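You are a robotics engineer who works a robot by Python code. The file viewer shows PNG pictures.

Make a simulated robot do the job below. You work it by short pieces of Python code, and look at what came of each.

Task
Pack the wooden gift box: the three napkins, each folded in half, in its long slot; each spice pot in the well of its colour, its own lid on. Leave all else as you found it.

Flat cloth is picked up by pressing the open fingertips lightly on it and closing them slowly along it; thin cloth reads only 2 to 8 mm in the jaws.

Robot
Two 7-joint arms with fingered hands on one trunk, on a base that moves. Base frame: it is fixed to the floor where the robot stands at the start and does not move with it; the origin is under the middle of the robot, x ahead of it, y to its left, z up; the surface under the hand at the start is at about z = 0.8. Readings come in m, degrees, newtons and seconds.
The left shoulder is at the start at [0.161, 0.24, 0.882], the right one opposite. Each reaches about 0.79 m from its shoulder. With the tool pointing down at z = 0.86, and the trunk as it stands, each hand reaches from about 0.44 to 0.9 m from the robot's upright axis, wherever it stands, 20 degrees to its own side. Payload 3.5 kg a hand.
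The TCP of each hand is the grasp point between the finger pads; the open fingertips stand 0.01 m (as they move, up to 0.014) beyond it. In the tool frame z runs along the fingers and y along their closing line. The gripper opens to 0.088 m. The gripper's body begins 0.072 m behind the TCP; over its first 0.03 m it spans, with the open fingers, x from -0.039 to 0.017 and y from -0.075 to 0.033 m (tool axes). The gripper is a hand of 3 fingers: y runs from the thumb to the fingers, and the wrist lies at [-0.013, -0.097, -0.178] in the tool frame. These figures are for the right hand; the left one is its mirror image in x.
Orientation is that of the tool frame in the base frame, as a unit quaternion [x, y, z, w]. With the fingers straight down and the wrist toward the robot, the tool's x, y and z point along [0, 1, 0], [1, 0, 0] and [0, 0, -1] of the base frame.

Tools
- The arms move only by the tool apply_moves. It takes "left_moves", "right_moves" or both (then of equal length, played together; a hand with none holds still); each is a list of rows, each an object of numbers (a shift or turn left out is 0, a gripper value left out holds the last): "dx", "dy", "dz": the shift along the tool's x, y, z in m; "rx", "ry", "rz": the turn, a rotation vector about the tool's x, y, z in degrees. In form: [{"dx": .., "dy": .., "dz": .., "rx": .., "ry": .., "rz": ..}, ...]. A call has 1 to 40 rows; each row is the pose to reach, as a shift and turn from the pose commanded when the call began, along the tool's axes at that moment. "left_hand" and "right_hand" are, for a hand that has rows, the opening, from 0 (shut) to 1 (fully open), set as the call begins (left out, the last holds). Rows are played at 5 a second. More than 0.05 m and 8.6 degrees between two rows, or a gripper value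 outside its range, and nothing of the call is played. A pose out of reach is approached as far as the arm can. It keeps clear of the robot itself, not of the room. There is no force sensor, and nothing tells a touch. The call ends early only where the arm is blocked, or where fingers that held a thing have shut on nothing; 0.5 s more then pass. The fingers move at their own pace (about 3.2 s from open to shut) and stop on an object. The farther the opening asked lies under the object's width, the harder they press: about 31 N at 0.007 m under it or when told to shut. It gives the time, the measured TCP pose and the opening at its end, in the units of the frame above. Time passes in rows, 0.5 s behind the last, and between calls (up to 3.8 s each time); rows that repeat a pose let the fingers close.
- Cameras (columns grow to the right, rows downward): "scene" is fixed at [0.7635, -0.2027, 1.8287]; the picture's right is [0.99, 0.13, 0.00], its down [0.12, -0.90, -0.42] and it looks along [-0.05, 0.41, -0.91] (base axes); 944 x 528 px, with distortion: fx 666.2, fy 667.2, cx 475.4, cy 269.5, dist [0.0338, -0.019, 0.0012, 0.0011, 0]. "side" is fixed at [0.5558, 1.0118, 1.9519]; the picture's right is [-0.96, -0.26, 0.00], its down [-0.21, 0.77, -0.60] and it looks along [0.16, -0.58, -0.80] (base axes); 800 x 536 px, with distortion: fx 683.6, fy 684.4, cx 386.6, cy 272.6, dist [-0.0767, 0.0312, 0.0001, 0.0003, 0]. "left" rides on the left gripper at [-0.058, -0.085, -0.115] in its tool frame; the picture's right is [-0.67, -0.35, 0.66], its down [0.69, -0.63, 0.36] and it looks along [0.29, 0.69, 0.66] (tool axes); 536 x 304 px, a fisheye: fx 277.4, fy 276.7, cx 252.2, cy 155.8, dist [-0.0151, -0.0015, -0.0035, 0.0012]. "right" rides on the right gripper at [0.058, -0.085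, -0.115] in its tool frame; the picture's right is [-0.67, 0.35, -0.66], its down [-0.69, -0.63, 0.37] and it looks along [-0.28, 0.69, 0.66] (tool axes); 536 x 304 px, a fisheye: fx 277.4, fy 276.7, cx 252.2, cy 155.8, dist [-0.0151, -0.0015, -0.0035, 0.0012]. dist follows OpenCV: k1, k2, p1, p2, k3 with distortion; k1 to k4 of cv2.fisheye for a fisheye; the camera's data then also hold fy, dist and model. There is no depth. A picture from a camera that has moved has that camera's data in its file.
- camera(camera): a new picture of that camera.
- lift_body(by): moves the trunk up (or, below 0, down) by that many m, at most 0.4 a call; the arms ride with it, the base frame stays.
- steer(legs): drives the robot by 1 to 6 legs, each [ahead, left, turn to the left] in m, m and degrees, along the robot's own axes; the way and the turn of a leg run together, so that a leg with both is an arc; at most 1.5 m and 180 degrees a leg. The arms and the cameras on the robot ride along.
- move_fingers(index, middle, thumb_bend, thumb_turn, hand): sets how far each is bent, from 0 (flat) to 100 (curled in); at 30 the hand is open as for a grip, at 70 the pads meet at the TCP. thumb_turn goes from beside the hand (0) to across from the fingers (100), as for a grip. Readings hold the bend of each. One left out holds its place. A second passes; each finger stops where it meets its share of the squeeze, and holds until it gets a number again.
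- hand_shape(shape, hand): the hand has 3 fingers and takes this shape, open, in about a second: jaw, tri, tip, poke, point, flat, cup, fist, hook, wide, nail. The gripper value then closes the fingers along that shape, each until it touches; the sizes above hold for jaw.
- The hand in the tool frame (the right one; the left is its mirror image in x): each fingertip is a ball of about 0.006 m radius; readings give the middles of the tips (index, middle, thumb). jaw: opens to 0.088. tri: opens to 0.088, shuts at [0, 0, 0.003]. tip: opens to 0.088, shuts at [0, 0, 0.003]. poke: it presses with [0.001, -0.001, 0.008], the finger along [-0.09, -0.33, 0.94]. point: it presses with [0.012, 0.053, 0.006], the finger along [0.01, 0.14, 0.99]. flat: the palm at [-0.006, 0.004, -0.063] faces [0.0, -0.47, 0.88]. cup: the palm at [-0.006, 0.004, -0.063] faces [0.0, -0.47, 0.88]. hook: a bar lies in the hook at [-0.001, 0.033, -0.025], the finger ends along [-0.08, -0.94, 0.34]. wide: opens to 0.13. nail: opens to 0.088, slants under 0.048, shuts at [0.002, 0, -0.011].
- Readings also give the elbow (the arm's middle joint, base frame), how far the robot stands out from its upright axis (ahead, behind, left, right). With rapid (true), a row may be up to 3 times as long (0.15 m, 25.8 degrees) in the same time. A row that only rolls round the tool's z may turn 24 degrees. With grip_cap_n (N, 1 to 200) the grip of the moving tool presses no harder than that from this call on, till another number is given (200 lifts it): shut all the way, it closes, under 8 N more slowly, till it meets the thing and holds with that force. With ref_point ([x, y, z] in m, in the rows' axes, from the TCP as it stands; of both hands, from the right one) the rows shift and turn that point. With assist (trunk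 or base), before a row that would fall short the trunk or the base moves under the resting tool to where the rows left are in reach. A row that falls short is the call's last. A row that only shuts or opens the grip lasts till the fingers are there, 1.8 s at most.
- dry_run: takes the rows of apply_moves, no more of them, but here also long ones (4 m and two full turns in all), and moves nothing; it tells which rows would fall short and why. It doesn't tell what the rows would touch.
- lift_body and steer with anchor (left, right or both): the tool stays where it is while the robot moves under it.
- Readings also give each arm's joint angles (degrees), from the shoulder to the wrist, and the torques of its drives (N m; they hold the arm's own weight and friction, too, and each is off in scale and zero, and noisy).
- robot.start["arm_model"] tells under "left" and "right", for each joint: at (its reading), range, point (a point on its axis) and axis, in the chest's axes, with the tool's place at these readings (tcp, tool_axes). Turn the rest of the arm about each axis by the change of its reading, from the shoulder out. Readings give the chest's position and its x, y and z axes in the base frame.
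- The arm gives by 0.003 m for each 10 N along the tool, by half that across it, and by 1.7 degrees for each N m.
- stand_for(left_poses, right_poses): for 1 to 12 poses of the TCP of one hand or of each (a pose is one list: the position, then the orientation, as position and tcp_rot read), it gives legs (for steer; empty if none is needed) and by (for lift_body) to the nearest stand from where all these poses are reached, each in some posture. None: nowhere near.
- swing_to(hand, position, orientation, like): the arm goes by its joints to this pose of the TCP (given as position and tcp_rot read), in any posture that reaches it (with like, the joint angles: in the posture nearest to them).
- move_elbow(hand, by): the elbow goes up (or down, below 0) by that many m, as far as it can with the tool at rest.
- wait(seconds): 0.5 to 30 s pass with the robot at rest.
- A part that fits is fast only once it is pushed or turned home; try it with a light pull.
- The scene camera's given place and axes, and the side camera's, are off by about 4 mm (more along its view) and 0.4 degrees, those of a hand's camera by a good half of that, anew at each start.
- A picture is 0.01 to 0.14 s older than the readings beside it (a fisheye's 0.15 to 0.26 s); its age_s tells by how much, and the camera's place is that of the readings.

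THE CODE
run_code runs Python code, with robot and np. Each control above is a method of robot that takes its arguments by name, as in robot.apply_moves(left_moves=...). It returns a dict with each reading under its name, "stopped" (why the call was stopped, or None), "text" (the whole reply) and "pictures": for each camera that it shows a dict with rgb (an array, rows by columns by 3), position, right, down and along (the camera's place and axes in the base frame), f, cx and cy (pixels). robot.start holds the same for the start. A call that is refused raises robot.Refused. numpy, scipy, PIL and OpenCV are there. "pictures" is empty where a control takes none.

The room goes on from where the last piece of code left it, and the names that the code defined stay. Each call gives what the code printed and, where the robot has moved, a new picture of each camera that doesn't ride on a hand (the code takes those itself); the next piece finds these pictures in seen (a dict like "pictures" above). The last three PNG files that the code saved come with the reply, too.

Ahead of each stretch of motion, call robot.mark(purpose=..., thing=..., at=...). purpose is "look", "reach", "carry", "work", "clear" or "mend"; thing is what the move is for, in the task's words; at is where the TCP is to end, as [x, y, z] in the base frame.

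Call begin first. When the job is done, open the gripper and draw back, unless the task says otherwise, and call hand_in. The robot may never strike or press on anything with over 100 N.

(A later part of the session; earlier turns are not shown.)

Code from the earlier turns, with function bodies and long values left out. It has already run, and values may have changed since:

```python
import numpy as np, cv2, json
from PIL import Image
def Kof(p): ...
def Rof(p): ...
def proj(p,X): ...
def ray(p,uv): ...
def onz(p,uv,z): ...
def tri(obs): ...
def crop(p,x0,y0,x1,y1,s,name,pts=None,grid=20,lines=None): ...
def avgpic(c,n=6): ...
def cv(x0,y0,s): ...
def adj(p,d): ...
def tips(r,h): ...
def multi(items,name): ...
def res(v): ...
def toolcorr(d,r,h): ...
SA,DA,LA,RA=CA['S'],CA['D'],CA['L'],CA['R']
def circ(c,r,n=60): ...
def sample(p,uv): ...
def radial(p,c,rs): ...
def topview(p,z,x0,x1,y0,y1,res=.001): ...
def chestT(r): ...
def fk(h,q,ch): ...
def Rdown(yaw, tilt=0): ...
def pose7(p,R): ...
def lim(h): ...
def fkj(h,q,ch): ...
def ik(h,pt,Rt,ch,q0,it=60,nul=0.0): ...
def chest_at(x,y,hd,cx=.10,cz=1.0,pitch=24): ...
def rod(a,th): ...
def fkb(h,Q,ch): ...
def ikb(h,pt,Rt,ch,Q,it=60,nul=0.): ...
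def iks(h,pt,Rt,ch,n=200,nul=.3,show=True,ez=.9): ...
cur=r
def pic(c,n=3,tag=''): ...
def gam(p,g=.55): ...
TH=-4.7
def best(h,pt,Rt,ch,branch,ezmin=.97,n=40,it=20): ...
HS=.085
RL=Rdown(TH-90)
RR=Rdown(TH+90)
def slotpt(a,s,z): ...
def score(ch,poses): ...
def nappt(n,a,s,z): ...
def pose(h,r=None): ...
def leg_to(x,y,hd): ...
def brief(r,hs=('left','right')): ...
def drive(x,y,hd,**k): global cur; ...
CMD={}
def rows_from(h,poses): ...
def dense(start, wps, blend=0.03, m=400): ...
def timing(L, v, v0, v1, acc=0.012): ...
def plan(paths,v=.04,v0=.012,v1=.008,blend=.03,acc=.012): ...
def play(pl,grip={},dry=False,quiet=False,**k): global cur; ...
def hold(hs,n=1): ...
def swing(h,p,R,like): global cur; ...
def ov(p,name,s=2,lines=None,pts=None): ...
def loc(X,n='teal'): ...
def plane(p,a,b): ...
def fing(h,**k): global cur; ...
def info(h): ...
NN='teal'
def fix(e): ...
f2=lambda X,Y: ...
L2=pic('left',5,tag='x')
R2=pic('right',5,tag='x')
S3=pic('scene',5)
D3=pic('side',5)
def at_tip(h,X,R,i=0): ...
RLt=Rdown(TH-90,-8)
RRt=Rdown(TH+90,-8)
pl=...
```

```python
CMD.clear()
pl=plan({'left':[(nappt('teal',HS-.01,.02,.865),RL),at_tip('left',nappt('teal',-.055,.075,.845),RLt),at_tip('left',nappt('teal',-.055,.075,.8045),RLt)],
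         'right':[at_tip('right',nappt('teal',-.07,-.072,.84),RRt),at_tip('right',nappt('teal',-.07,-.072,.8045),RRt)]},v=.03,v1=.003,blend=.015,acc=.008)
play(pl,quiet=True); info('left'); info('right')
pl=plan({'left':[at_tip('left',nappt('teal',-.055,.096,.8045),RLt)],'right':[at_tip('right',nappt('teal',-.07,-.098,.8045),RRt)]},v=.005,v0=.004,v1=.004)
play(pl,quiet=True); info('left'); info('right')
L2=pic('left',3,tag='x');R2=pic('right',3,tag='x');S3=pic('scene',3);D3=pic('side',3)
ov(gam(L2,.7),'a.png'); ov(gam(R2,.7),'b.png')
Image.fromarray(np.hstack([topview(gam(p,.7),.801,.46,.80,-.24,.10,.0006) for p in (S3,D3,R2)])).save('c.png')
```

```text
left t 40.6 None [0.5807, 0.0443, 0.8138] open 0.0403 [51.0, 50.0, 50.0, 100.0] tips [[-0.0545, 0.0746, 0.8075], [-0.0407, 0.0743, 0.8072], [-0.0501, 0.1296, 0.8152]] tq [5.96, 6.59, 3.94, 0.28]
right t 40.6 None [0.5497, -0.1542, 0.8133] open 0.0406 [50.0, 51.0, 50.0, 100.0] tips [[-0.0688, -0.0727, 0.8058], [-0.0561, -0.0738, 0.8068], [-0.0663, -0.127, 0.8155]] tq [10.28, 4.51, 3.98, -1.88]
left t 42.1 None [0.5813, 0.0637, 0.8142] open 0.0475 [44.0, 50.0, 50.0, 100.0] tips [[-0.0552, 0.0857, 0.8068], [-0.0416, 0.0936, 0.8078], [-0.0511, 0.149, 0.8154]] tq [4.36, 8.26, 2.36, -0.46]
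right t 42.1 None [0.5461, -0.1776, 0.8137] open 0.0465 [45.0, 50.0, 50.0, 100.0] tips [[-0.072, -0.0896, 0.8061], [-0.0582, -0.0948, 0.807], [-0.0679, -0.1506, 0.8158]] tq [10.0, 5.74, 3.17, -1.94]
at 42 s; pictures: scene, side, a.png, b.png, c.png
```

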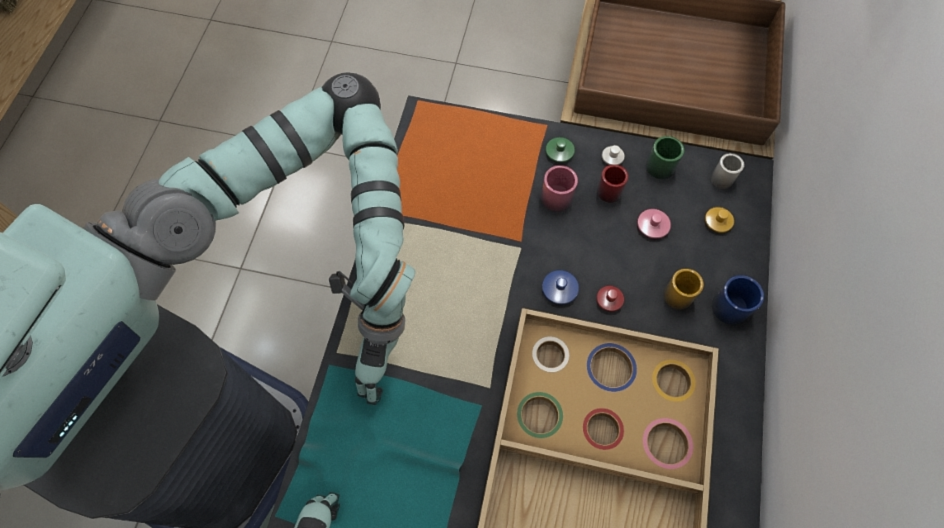

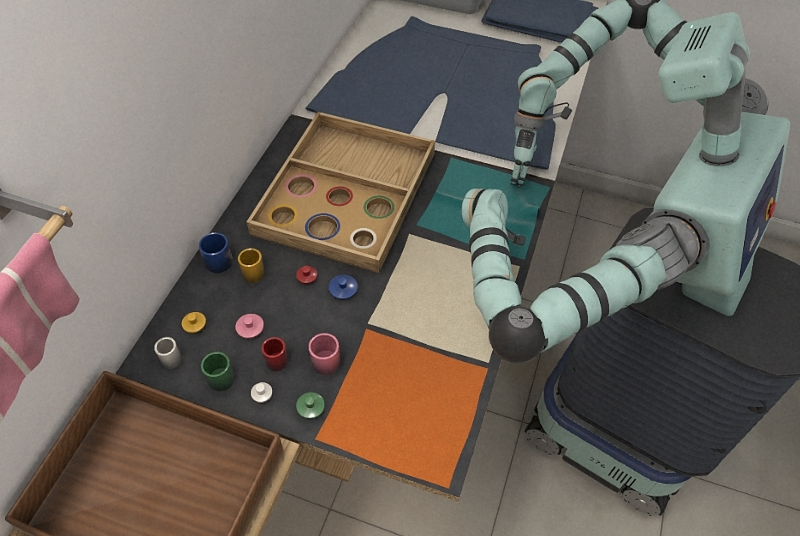

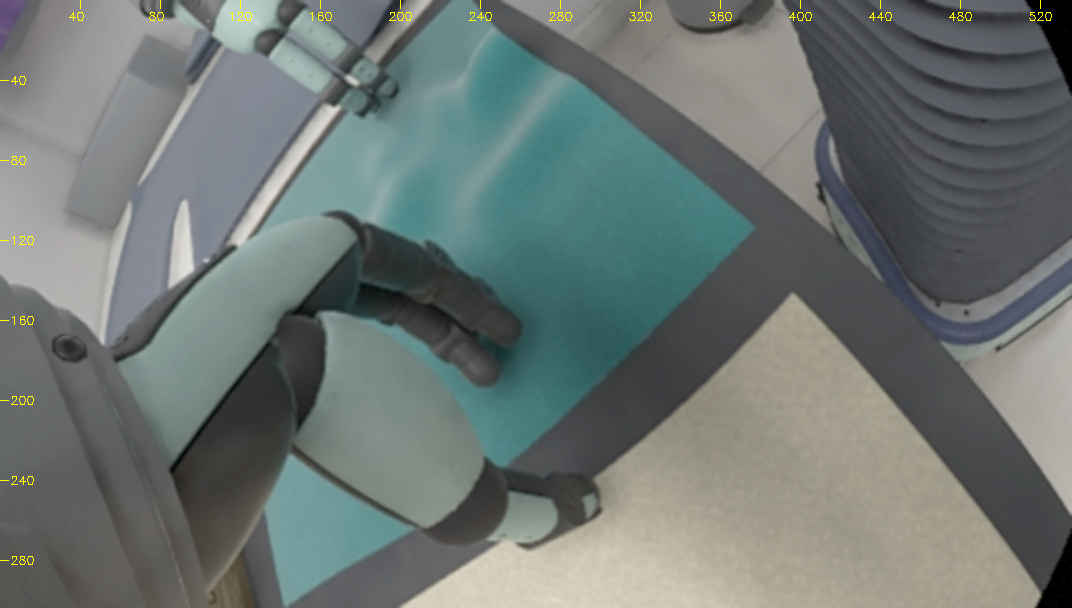

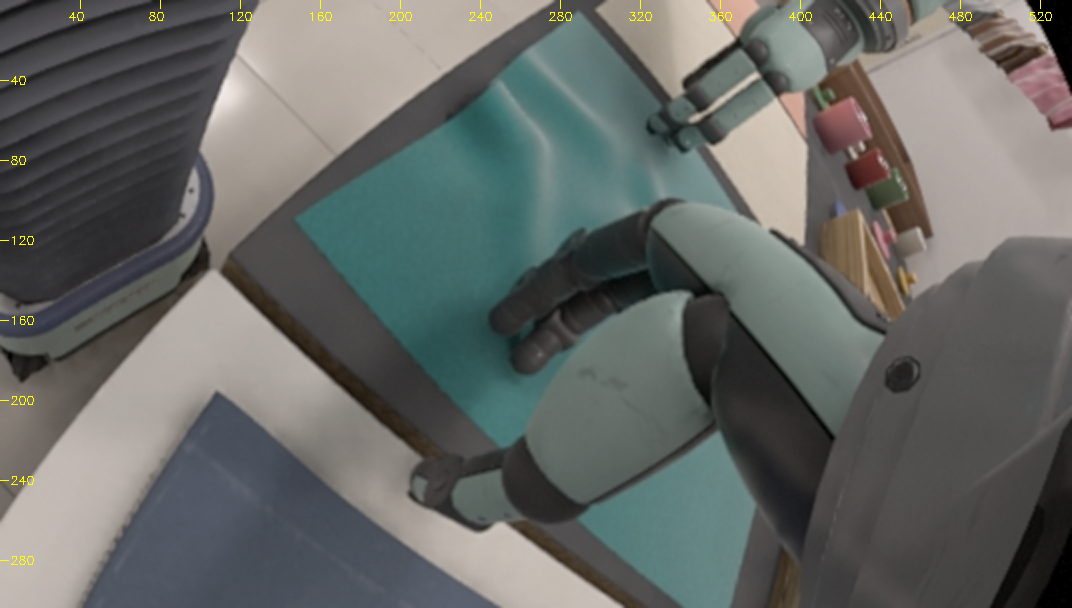

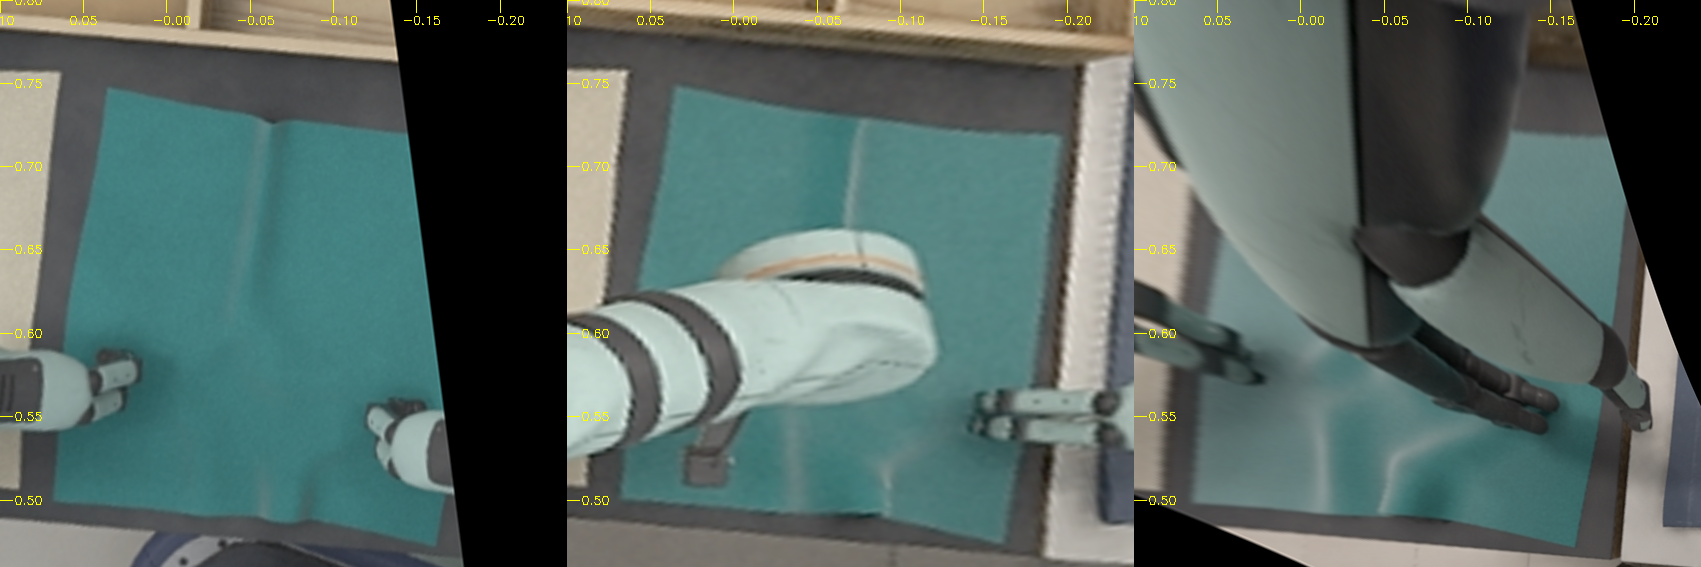

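```python
TIP0={'left':np.array([-0.0053,0.0278,0.0037]),'right':np.array([0.0053,0.0288,0.0024])}
def at_tip(h,X,R): return (np.asarray(X)-R@TIP0[h],R)
N=lambda a,s,z:nappt(NN,a,s,z)
pl=plan({'left':[at_tip('left',N(-.055,.092,.835),RLt),at_tip('left',N(.075,.07,.835),RLt),at_tip('left',N(.075,.07,.805),RLt)],
         'right':[at_tip('right',N(-.07,-.094,.83),RRt),at_tip('right',N(-.115,-.075,.83),RRt),at_tip('right',N(-.115,-.075,.805),RRt)]},v=.03,v0=.006,v1=.003,blend=.012,acc=.008)
play(pl,quiet=True); info('left'); info('right')
pl=plan({'left':[at_tip('left',N(.075,.093,.805),RLt)],'right':[at_tip('right',N(-.115,-.097,.805),RRt)]},v=.005,v0=.004,v1=.004)
play(pl,quiet=True); info('left'); info('right')
L2=pic('left',3,tag='x');R2=pic('right',3,tag='x');S3=pic('scene',3);D3=pic('side',3)
ov(gam(L2,.7),'a.png'); ov(gam(R2,.7),'b.png')
Image.fromarray(np.hstack([topview(gam(p,.7),.801,.46,.80,-.24,.10,.0006) for p in (S3,D3,R2)])).save('c.png')
```

```text
left t 44.8 None [0.7101, 0.0293, 0.8139] open 0.0406 [50.0, 50.0, 50.0, 100.0] tips [[0.0759, 0.0701, 0.8075], [0.0895, 0.0699, 0.8073], [0.0801, 0.1253, 0.8154]] tq [9.89, 6.05, 5.08, 0.73]
right t 44.8 None [0.5044, -0.1538, 0.8135] open 0.0413 [50.0, 51.0, 50.0, 100.0] tips [[-0.1136, -0.0758, 0.806], [-0.1015, -0.0762, 0.8072], [-0.1114, -0.1303, 0.8158]] tq [9.35, 4.19, 4.6, -1.31]
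left t 46.0 None [0.7114, 0.0511, 0.8142] open 0.0446 [47.0, 50.0, 50.0, 100.0] tips [[0.0742, 0.0871, 0.806], [0.089, 0.0917, 0.8078], [0.0796, 0.1471, 0.8154]] tq [8.32, 8.13, 4.29, -0.23]
right t 46.0 None [0.5024, -0.1742, 0.814] open 0.0469 [45.0, 50.0, 50.0, 100.0] tips [[-0.1154, -0.0896, 0.8067], [-0.1018, -0.0959, 0.8069], [-0.1117, -0.1508, 0.8161]] tq [9.52, 4.94, 3.23, -1.94]
at 46 s; pictures: scene, side, a.png, b.png, c.png
```

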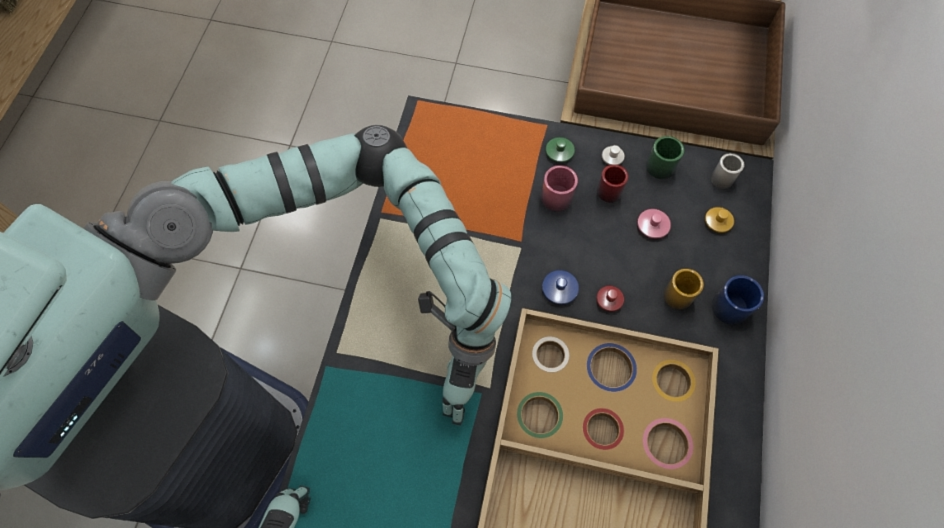

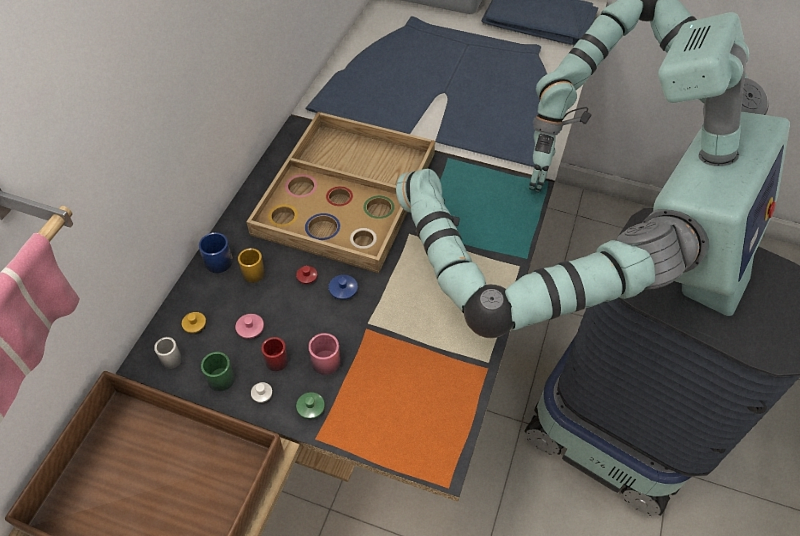

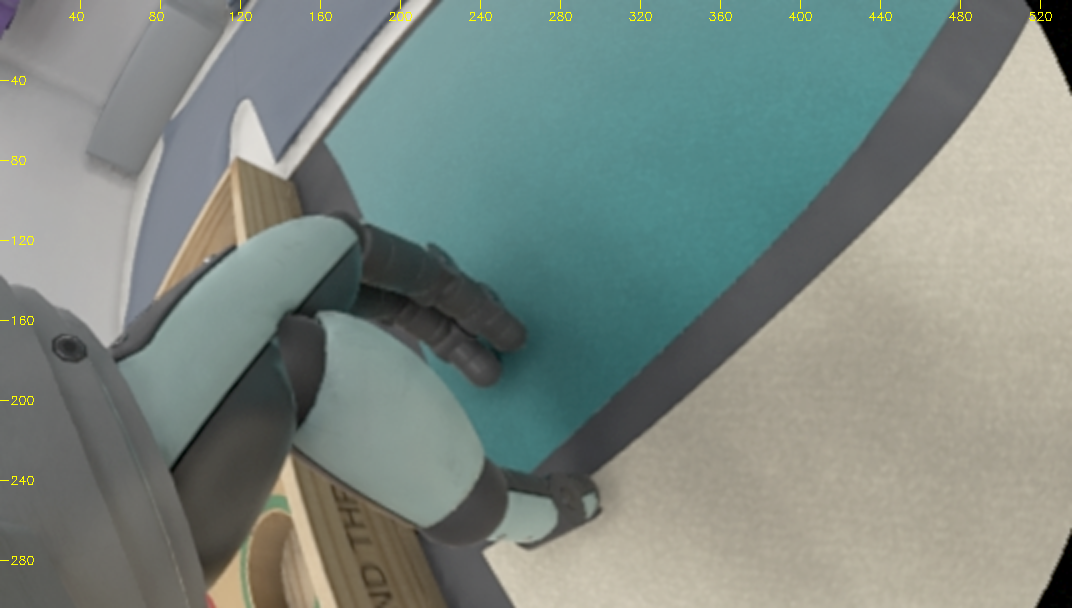

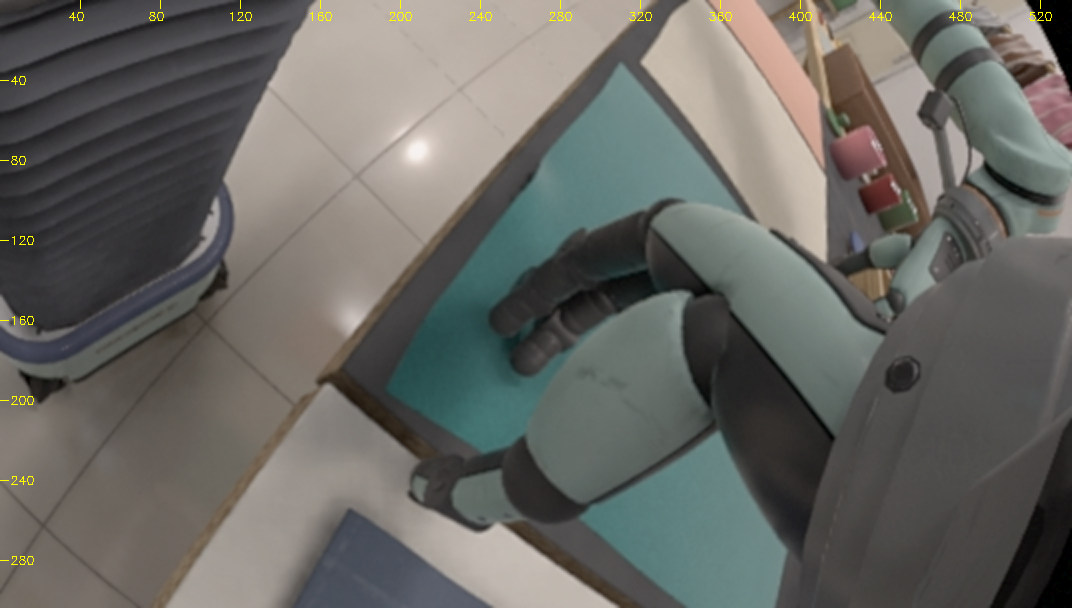

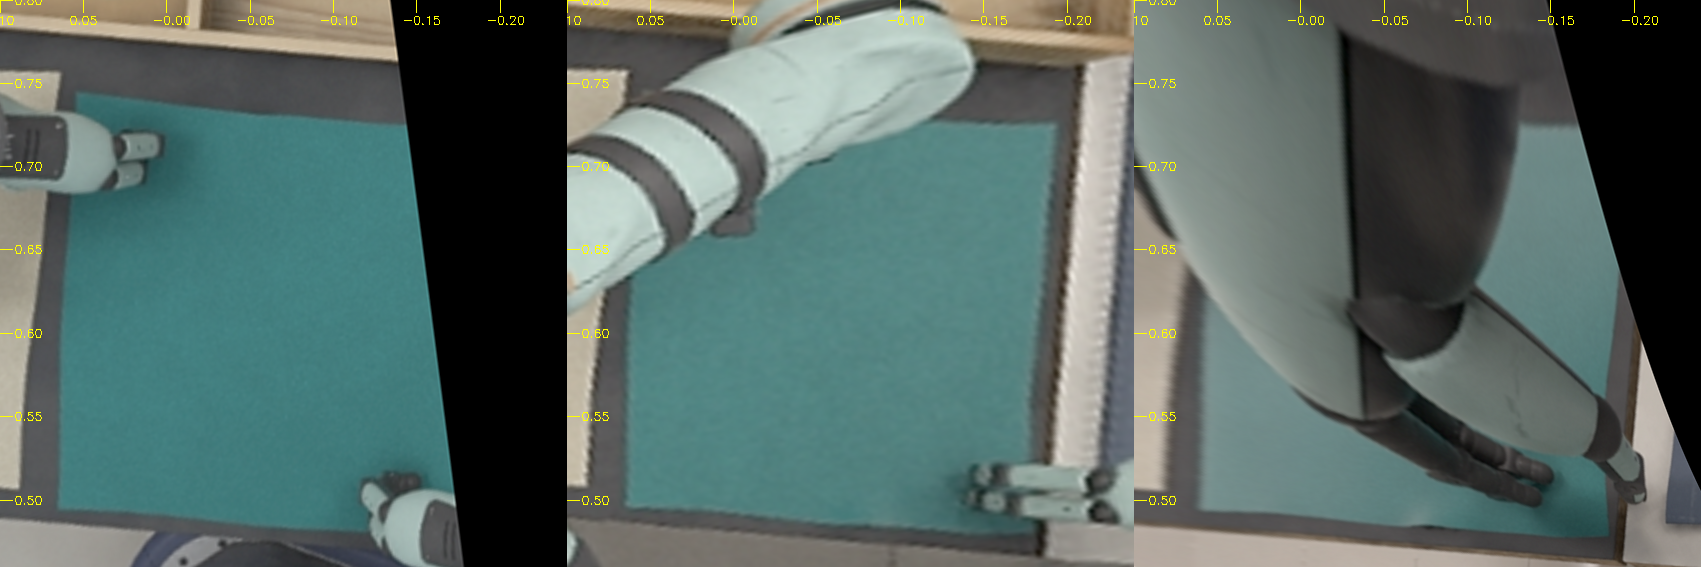

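```python
def edge_s(p,a,s0,s1,n='teal'):
    ss=np.arange(s0,s1,.0003*np.sign(s1-s0)); I=np.mean([sample(p,proj(p,np.array([nappt(n,a+da,s,.8012) for s in ss]))[None])[0] for da in (-.004,0,.004)],0)
    g=np.linalg.norm(np.gradient(I,axis=0),axis=1); return round(float(ss[np.argmax(g)]),4)
for a in [-.097,-.05,0,.04,.073]:
    print(a,[edge_s(p,a,.10,.131) for p in (S3,D3,L2)],[edge_s(p,a,-.11,-.134) for p in (D3,R2,L2)])
```

```text
-0.097 [0.1171, 0.1174, 0.1183] [-0.1133, -0.1307, -0.11]
-0.05 [0.1207, 0.121, 0.1219] [-0.1214, -0.1265, -0.11]
0 [0.1231, 0.1276, 0.124] [-0.1223, -0.1283, -0.1193]
0.04 [0.1225, 0.1111, 0.1237] [-0.1235, -0.1253, -0.1337]
0.073 [0.1267, 0.1108, 0.1246] [-0.1232, -0.113, -0.134]
at 46 s; pictures: none, as the robot has not moved
```

```python
robot.mark(purpose='reach',thing='teal napkin',at=[float(v) for v in N(-.012,0,.808)])
RLp=Rdown(TH-90+1,-.2); RRp=Rdown(TH+90+1,-.2)
pl=plan({'left':[at_tip('left',N(.075,.09,.828),RLt),(N(.073,.001,.832),RLp),(N(.073,.001,.8078),RLp)],
         'right':[at_tip('right',N(-.115,-.094,.828),RRt),(N(-.097,-.005,.832),RRp),(N(-.097,-.005,.8078),RRp)]},v=.03,v0=.006,v1=.003,blend=.012,acc=.008)
play(pl,quiet=True); info('left'); info('right'); print(cur['left_joint torques'],cur['right_joint torques'])
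robot.mark(purpose='work',thing='teal napkin',at=[float(v) for v in N(-.012,0,.808)])
fing('right',index=64,middle=62,thumb_bend=63); fing('left',index=64,middle=62,thumb_bend=63)
L2=pic('left',3,tag='x');R2=pic('right',3,tag='x');S3=pic('scene',3);D3=pic('side',3)
ov(gam(L2,.7),'a.png'); ov(gam(R2,.7),'b.png')
Image.fromarray(np.hstack([topview(gam(p,.7),.801,.46,.80,-.24,.10,.0006) for p in (S3,D3,R2)])).save('c.png')
```

```text
left t 48.4 None [0.6955, -0.0653, 0.81] open 0.0413 [50.0, 50.0, 50.0, 100.0] tips [[0.0683, -0.0277, 0.8061], [0.0831, -0.0261, 0.807], [0.0729, 0.0297, 0.8076]] tq [10.49, 5.3, 4.4, 1.08]
right t 48.4 None [0.5252, -0.0573, 0.8098] open 0.0413 [50.0, 51.0, 50.0, 100.0] tips [[-0.1035, 0.0231, 0.8057], [-0.0885, 0.0218, 0.8069], [-0.0981, -0.0325, 0.8085]] tq [11.21, 5.07, 6.08, -1.87]
[10.49, 5.3, 4.4, 1.08, 0.12, -0.13, -0.06] [11.21, 5.07, 6.08, -1.87, 0.01, -0.07, -0.07]
right t 49.3 None [0.5257, -0.0553, 0.811] open 0.0188 [58.0, 62.0, 62.0, 100.0] tips [[-0.1024, 0.015, 0.8066], [-0.0884, 0.0125, 0.8083], [-0.0998, -0.018, 0.8073]] tq [9.01, 5.77, 1.23, -1.02]
left t 50.2 None [0.6951, -0.0665, 0.8107] open 0.0185 [58.0, 62.0, 62.0, 100.0] tips [[0.0679, -0.0193, 0.807], [0.0828, -0.0154, 0.8068], [0.0725, 0.0157, 0.8084]] tq [9.67, 6.55, 3.21, 0.0]
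at 50 s; pictures: scene, side, a.png, b.png, c.png
```

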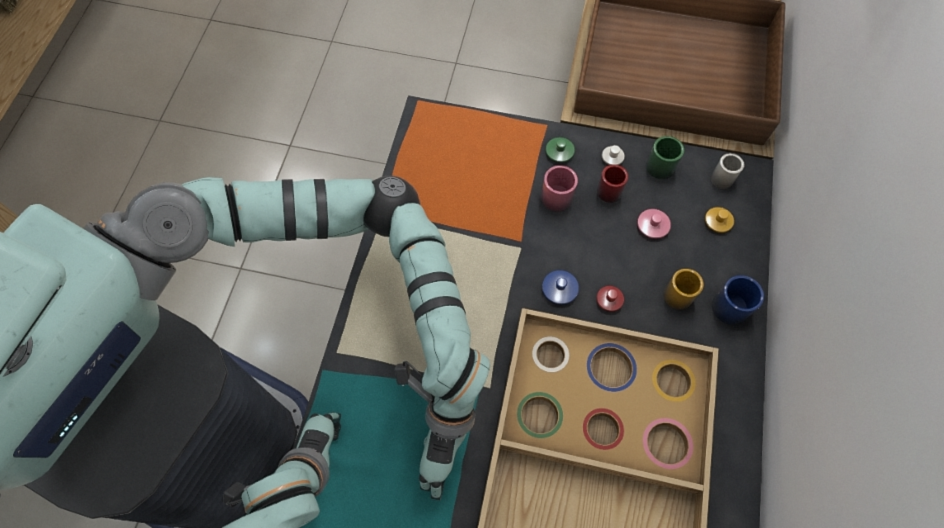

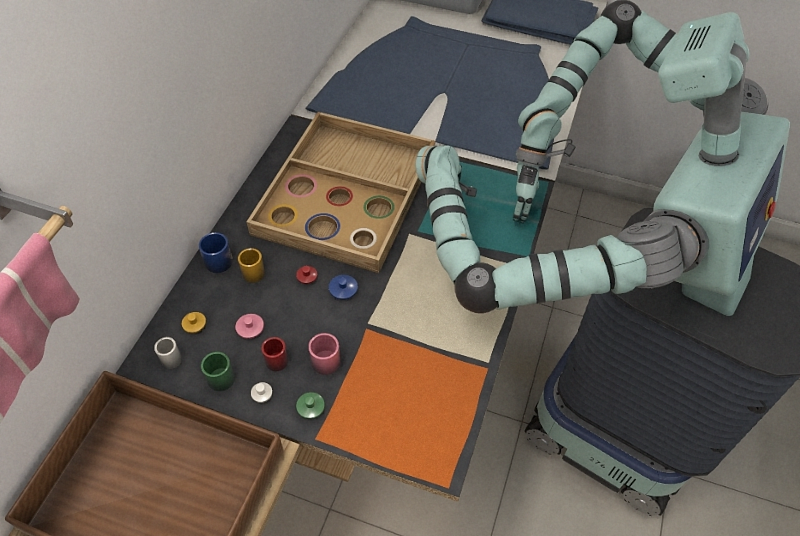

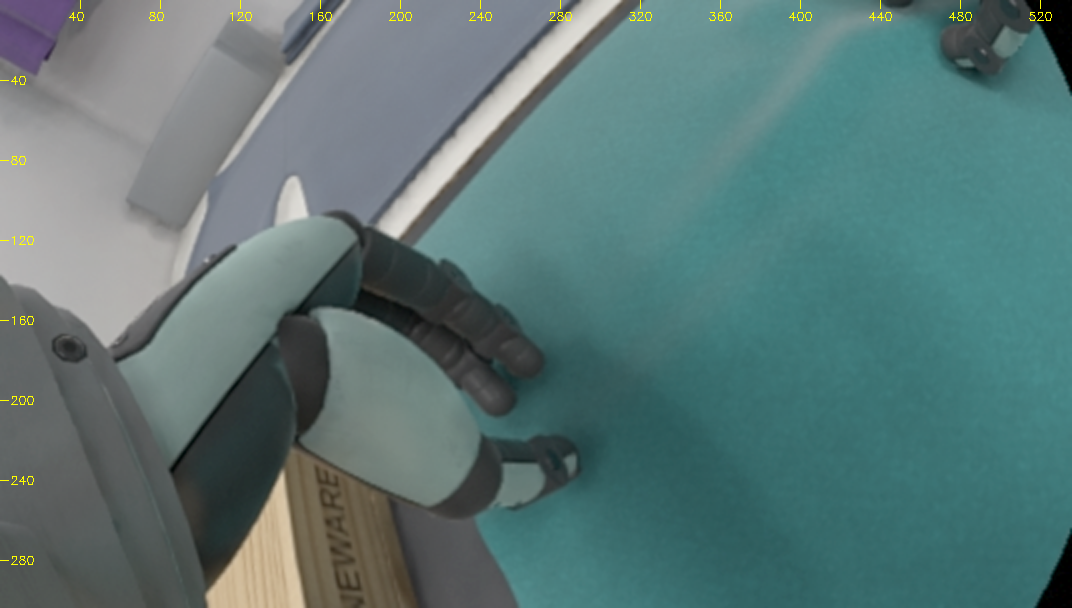

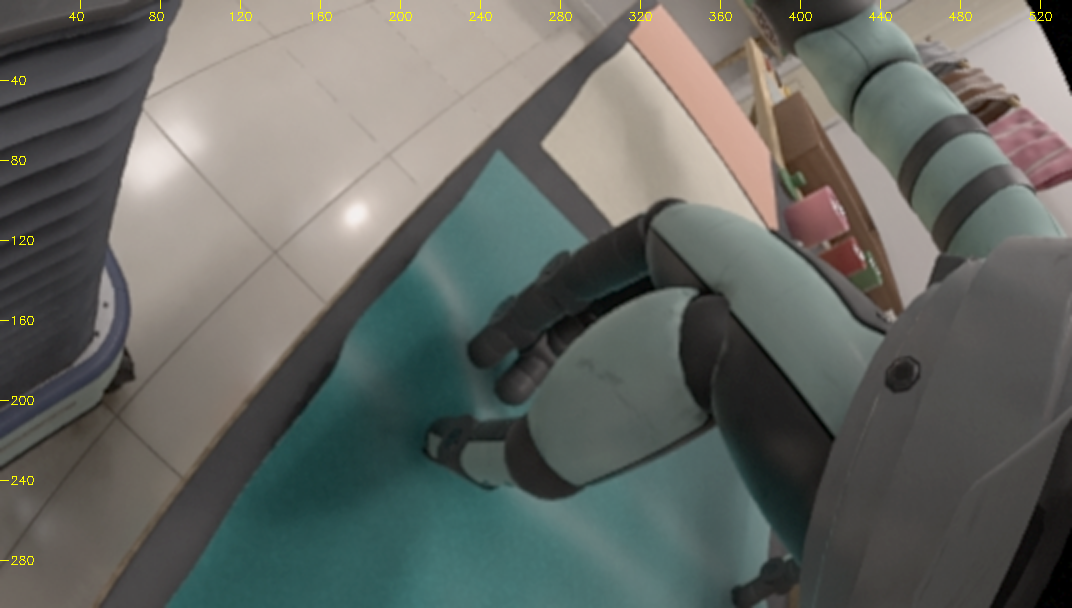

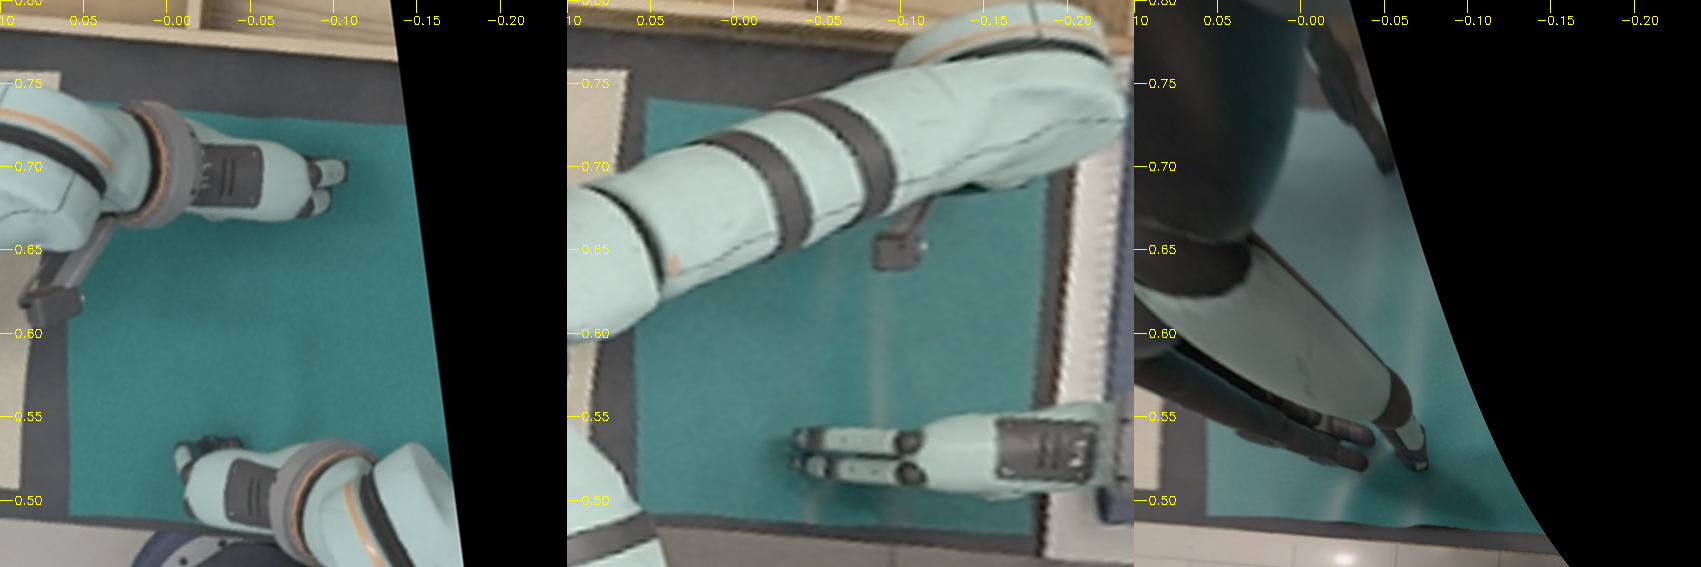

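```python
import matplotlib
```

```text
Traceback (most recent call last):
  File "code44", line 2, in <module>
    import matplotlib
ModuleNotFoundError: No module named 'matplotlib'
at 50 s; pictures: none, as the robot has not moved
```

```python
from scipy.ndimage import gaussian_filter1d
def edge_prof(p,n,side,ts):
    out=[]
    for t in ts:
        w=np.arange(.117,.1335,.00025)
        if side=='+s': X=[nappt(n,t,v,.8012) for v in w]
        if side=='-s': X=[nappt(n,t,-v,.8012) for v in w]
        if side=='+a': X=[nappt(n,v,t,.8012) for v in w]
        if side=='-a': X=[nappt(n,-v,t,.8012) for v in w]
        I=sample(p,proj(p,np.array(X))[None])[0][:,0]
        g=-np.gradient(I); g=np.clip(g-.25*g.max(),0,None); out.append((g*w).sum()/g.sum())
    return np.array(out)
ts=np.arange(-.121,.1211,.001)
def plot(curves,name,W=1200,Hh=130):
    im=np.full((Hh*len(curves),W,3),255,np.uint8)
    for k,(lab,x,ys,sc_) in enumerate(curves):
        for L_,col in [(np.linspace(-.125,.125,8),(255,200,200))]:
            for v in L_: u=int((v+.13)/.26*W); cv2.line(im,(u,k*Hh),(u,(k+1)*Hh),col,1)
        for y,col in zip(ys,[(0,0,0),(0,0,255),(0,150,0)]):
            cv2.polylines(im,[np.c_[(x+.13)/.26*W,(k+.5)*Hh-(y-np.mean(y))*sc_].astype(np.int32)],False,col,1,cv2.LINE_AA)
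        cv2.putText(im,lab,(5,k*Hh+15),0,.5,(0,0,0)); cv2.line(im,(0,k*Hh),(W,k*Hh),(150,150,150))
    Image.fromarray(im).save(name)
cur_=[]
for n in ['cream','orange']:
    for side in ['+s','-s','+a','-a']:
        ys=[gaussian_filter1d(edge_prof(p,n,side,ts),1.5,mode='nearest') for p in (SA,DA)]
        ys=[y-np.polyval(np.polyfit(ts,y,1),ts) for y in ys]
        cur_.append((n+side,ts,ys,22000))
plot(cur_,'a.png')
crop(gam(R2,.55),130,60,400,304,4,'b.png')
```

```text
at 50 s; pictures: a.png, b.png
```

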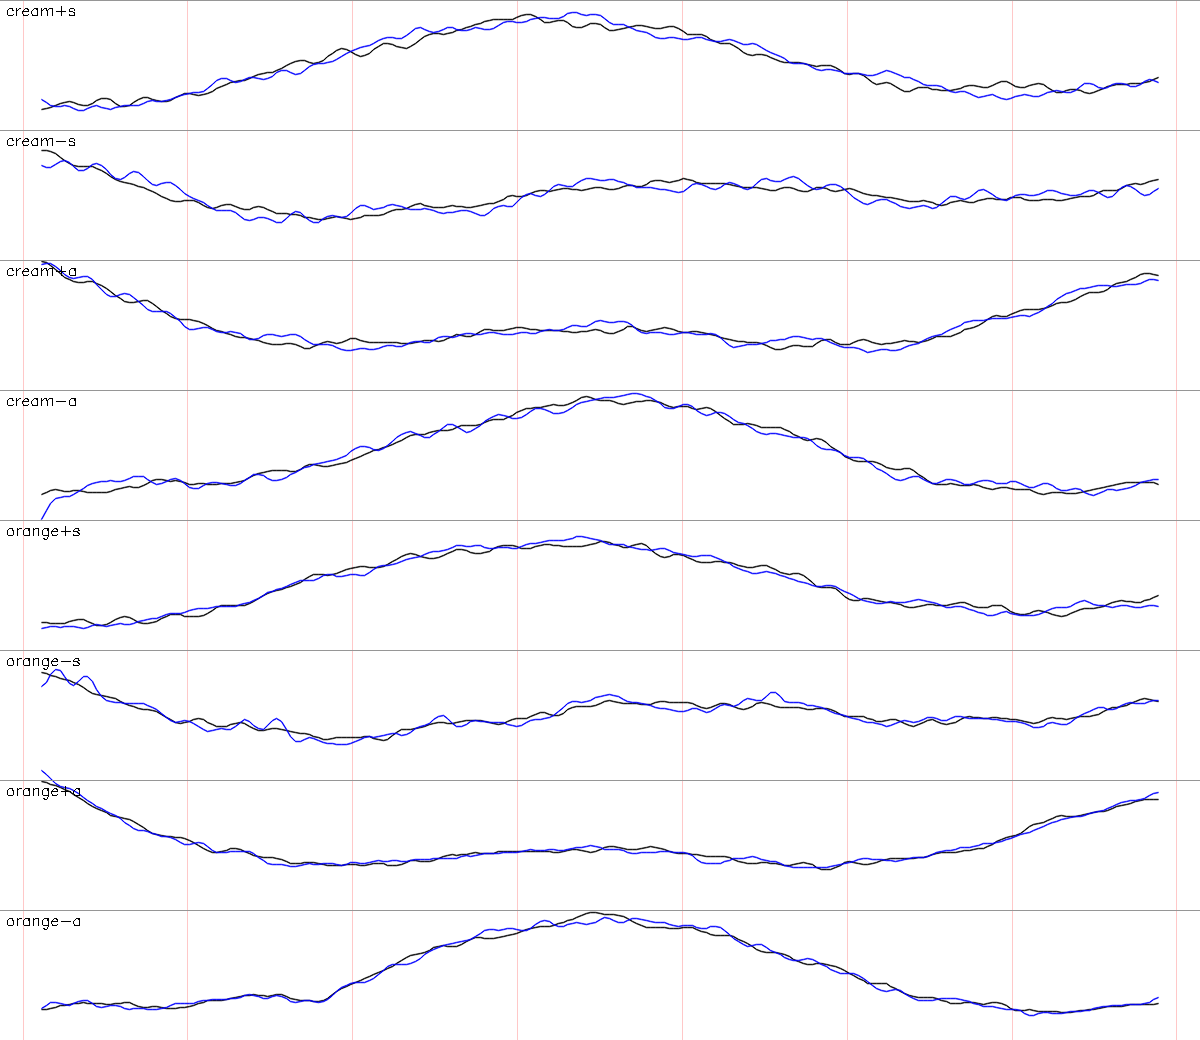

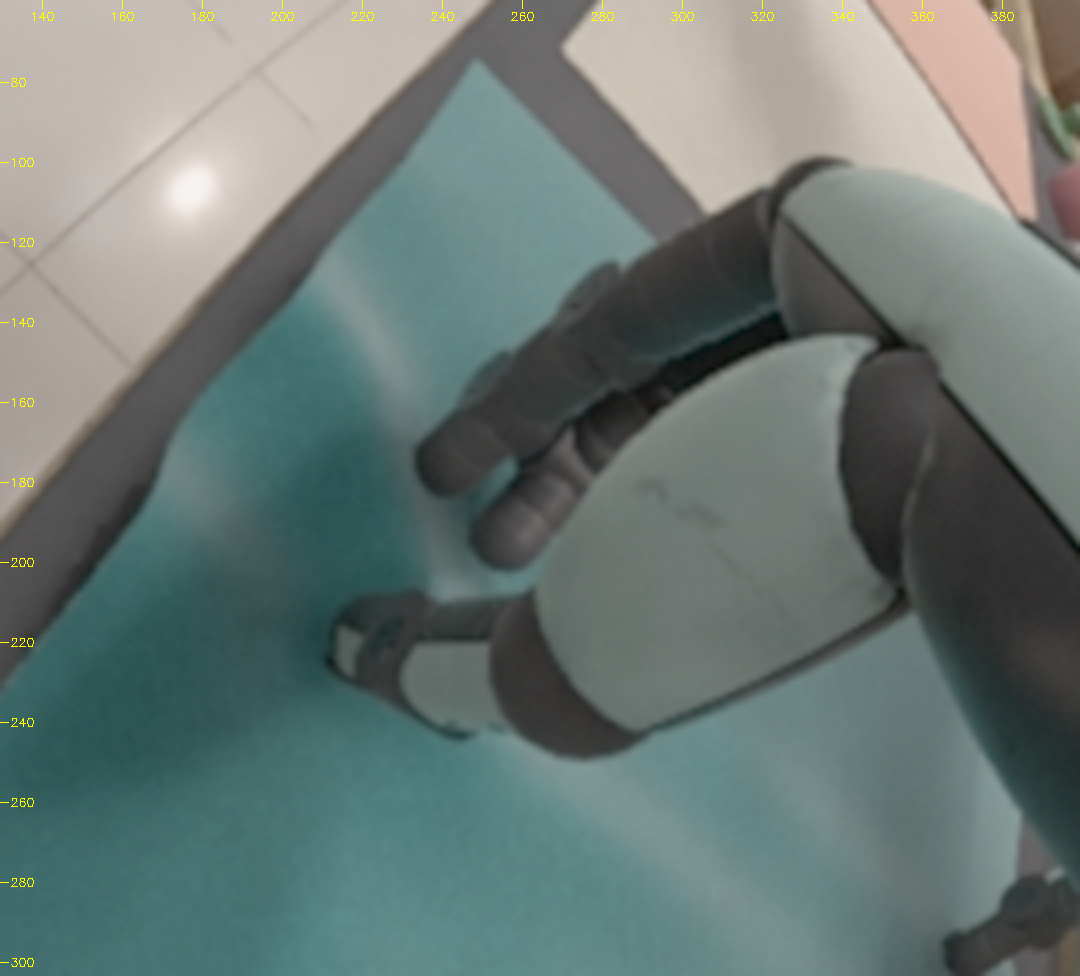

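```python
S3=pic('scene',6);D3=pic('side',6);L2=pic('left',6,tag='x')
for a in [-.12,-.097,-.05,0,.04,.073,.10]:
    print(a,[edge_s(p,a,.09,.131) for p in (S3,D3)],[edge_s(p,a,-.10,-.132) for p in (D3,L2)])
def enh(p,lo,hi,ch=None):
    q=dict(p); q['rgb']=np.clip((p['rgb'].astype(float)-lo)/(hi-lo)*255,0,255).astype(np.uint8); return q
crop(enh(L2,10,140),200,0,536,304,4,'a.png')
multi([(enh(S3,10,120),290,350,500,528,4),(enh(D3,20,130),400,145,560,265,5)],'b.png')
```

```text
-0.12 [0.1095, 0.1176] [-0.1318, -0.1]
-0.097 [0.111, 0.111] [-0.1042, -0.1]
-0.05 [0.1164, 0.1164] [-0.1225, -0.1252]
0 [0.1281, 0.108] [-0.1231, -0.1255]
0.04 [0.1059, 0.129] [-0.1225, -0.1243]
0.073 [0.1155, 0.1209] [-0.1216, -0.1225]
0.1 [0.0969, 0.1221] [-0.106, -0.121]
at 50 s; pictures: a.png, b.png
```

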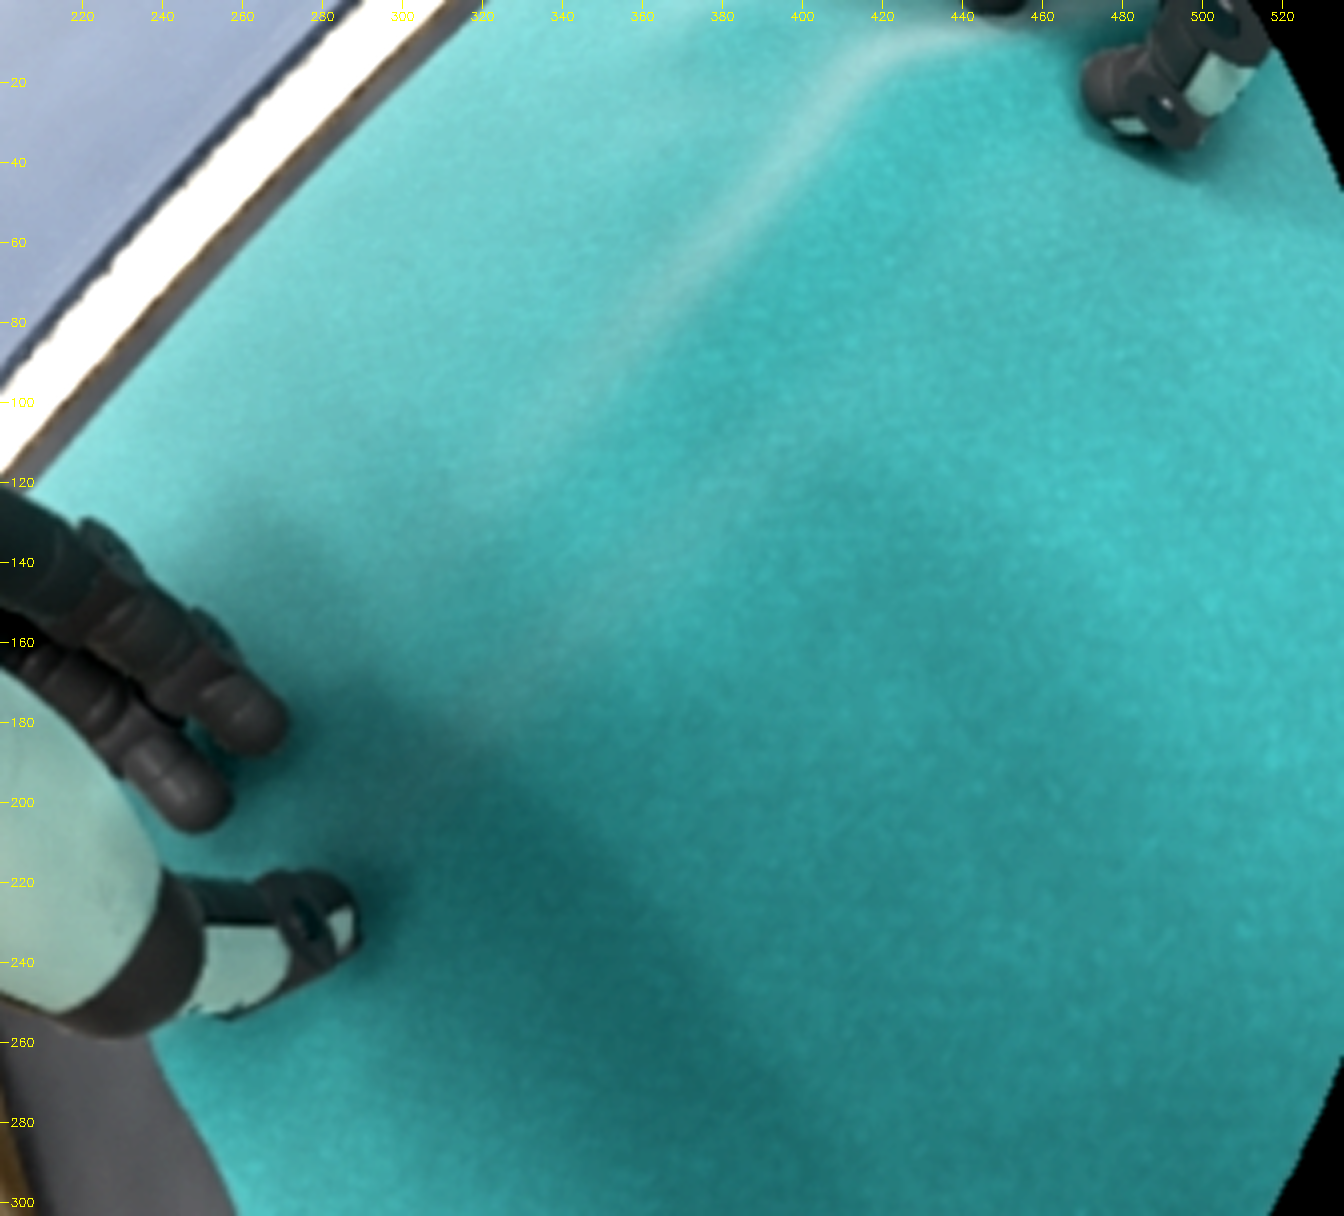

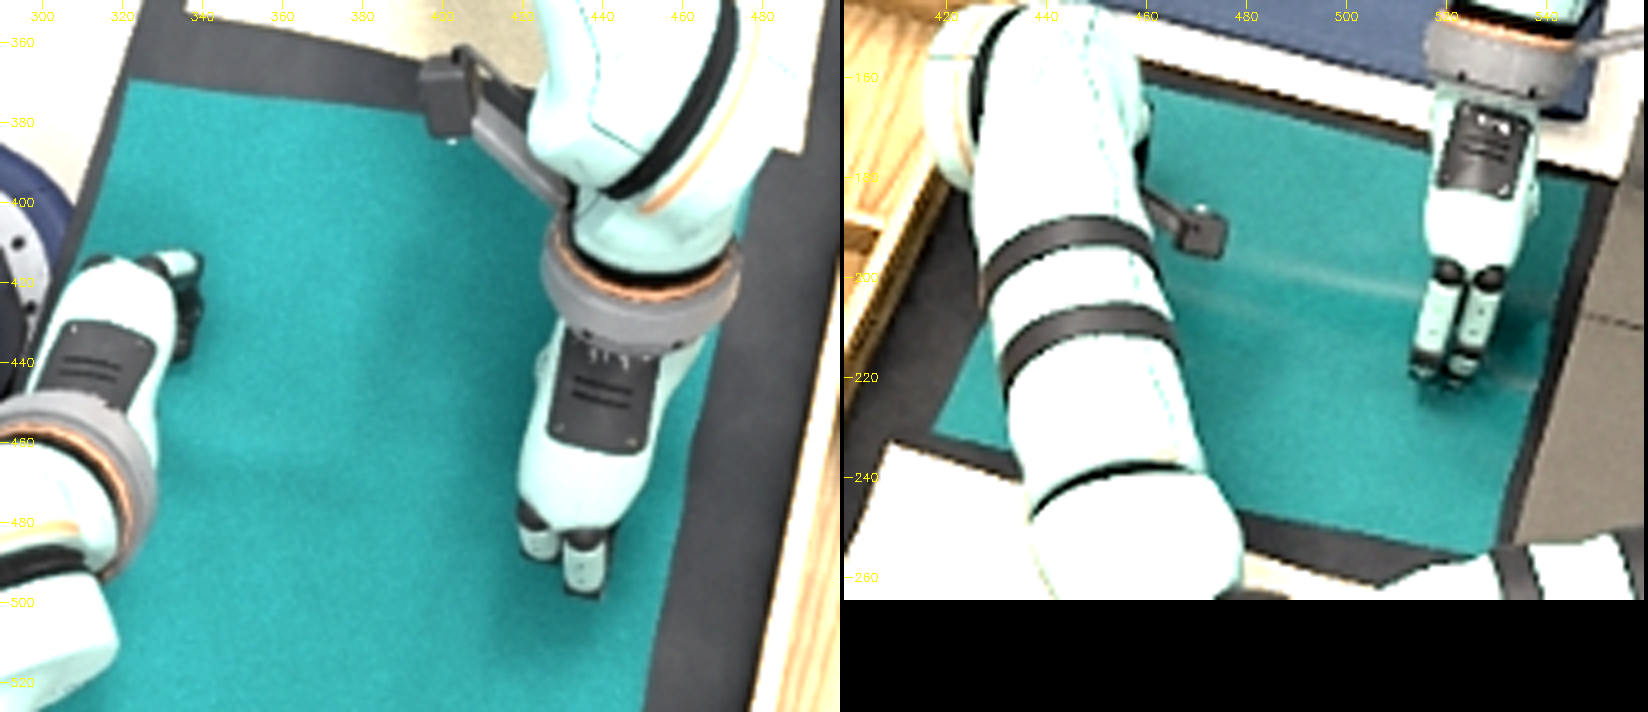

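```python
robot.mark(purpose='mend',thing='teal napkin',at=[float(v) for v in N(-.012,0,.808)])
RLp=Rdown(TH-90+1,.7); RRp=Rdown(TH+90+1,.7)
pL=lambda z:(N(.073,.000,z),RLp); pR=lambda z:(N(-.097,-.006,z),RRp)
play(plan({'left':[pL(.823)],'right':[pR(.823)]},v=.008,v0=.008,v1=.008),quiet=True)
fing('right',index=29,middle=29,thumb_bend=30); fing('left',index=29,middle=29,thumb_bend=30)
print(cur['left_fingertips'],cur['right_fingertips'],cur['left_joint torques'],cur['right_joint torques'])
play(plan({'left':[pL(.8075)],'right':[pR(.8075)]},v=.006,v0=.006,v1=.003),quiet=True); info('left'); info('right'); print(cur['left_joint torques'],cur['right_joint torques'])
robot.mark(purpose='work',thing='teal napkin',at=[float(v) for v in N(-.012,0,.808)])
fing('right',index=48,middle=46,thumb_bend=46); fing('left',index=48,middle=46,thumb_bend=46)
def look4(n=3,box=(.46,.80,-.24,.10)):
    global L2,R2,S3,D3
    L2=pic('left',n,tag='x');R2=pic('right',n,tag='x');S3=pic('scene',n);D3=pic('side',n)
    ov(gam(L2,.7),'a.png'); ov(gam(R2,.7),'b.png')
    Image.fromarray(np.hstack([topview(gam(p,.7),.801,*box,.0006) for p in (S3,D3)])).save('c.png')
look4()
```

```text
right t 52.1 None [0.5254, -0.0584, 0.823] open 0.0815 [32.0, 28.0, 34.0, 99.0] tips [[-0.1018, 0.04, 0.8208], [-0.0884, 0.0471, 0.8213], [-0.0939, -0.0552, 0.8214]] tq [12.21, 5.81, 7.52, -1.97]
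left t 53.4 None [0.6953, -0.0664, 0.8234] open 0.0851 [29.0, 28.0, 34.0, 98.0] tips [[0.0672, -0.051, 0.8219], [0.0825, -0.0526, 0.821], [0.0725, 0.05, 0.8214]] tq [12.75, 5.74, 6.0, 1.18]
[[-0.0067, 0.051, 0.0021], [0.0085, 0.0528, 0.0031], [0.0002, -0.0499, 0.0014]] [[0.005, 0.05, 0.0017], [-0.0086, 0.0525, 0.0036], [-0.0025, -0.0494, 0.0009]] [12.75, 5.74, 6.0, 1.18, 0.36, 0.3, 0.0] [12.33, 5.91, 7.63, -1.87, 0.16, -0.38, -0.05]
left t 54.9 None [0.6954, -0.0663, 0.8084] open 0.0848 [30.0, 28.0, 34.0, 97.0] tips [[0.0695, -0.0488, 0.8064], [0.0827, -0.0525, 0.8061], [0.0725, 0.0501, 0.8063]] tq [10.83, 4.87, 4.72, 0.68]
right t 54.9 None [0.5253, -0.0586, 0.8081] open 0.0855 [29.0, 28.0, 35.0, 98.0] tips [[-0.1025, 0.0439, 0.8071], [-0.0887, 0.0464, 0.8066], [-0.094, -0.0554, 0.8065]] tq [11.41, 5.16, 6.57, -1.85]
[10.83, 4.87, 4.72, 0.68, 0.09, 0.14, -0.06] [11.41, 5.16, 6.57, -1.85, 0.08, -0.15, -0.1]
right t 56.0 None [0.5251, -0.0582, 0.8102] open 0.0591 [35.0, 45.0, 45.0, 99.0] tips [[-0.1031, 0.0361, 0.806], [-0.0888, 0.0272, 0.8074], [-0.0971, -0.0383, 0.8066]] tq [10.34, 4.8, 3.8, -1.82]
left t 57.1 None [0.6951, -0.0663, 0.8095] open 0.0627 [35.0, 45.0, 45.0, 99.0] tips [[0.0694, -0.0425, 0.8068], [0.0826, -0.0336, 0.8059], [0.0719, 0.0359, 0.8072]] tq [9.81, 5.62, 3.52, 0.95]
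at 57 s; pictures: scene, side, a.png, b.png, c.png
```

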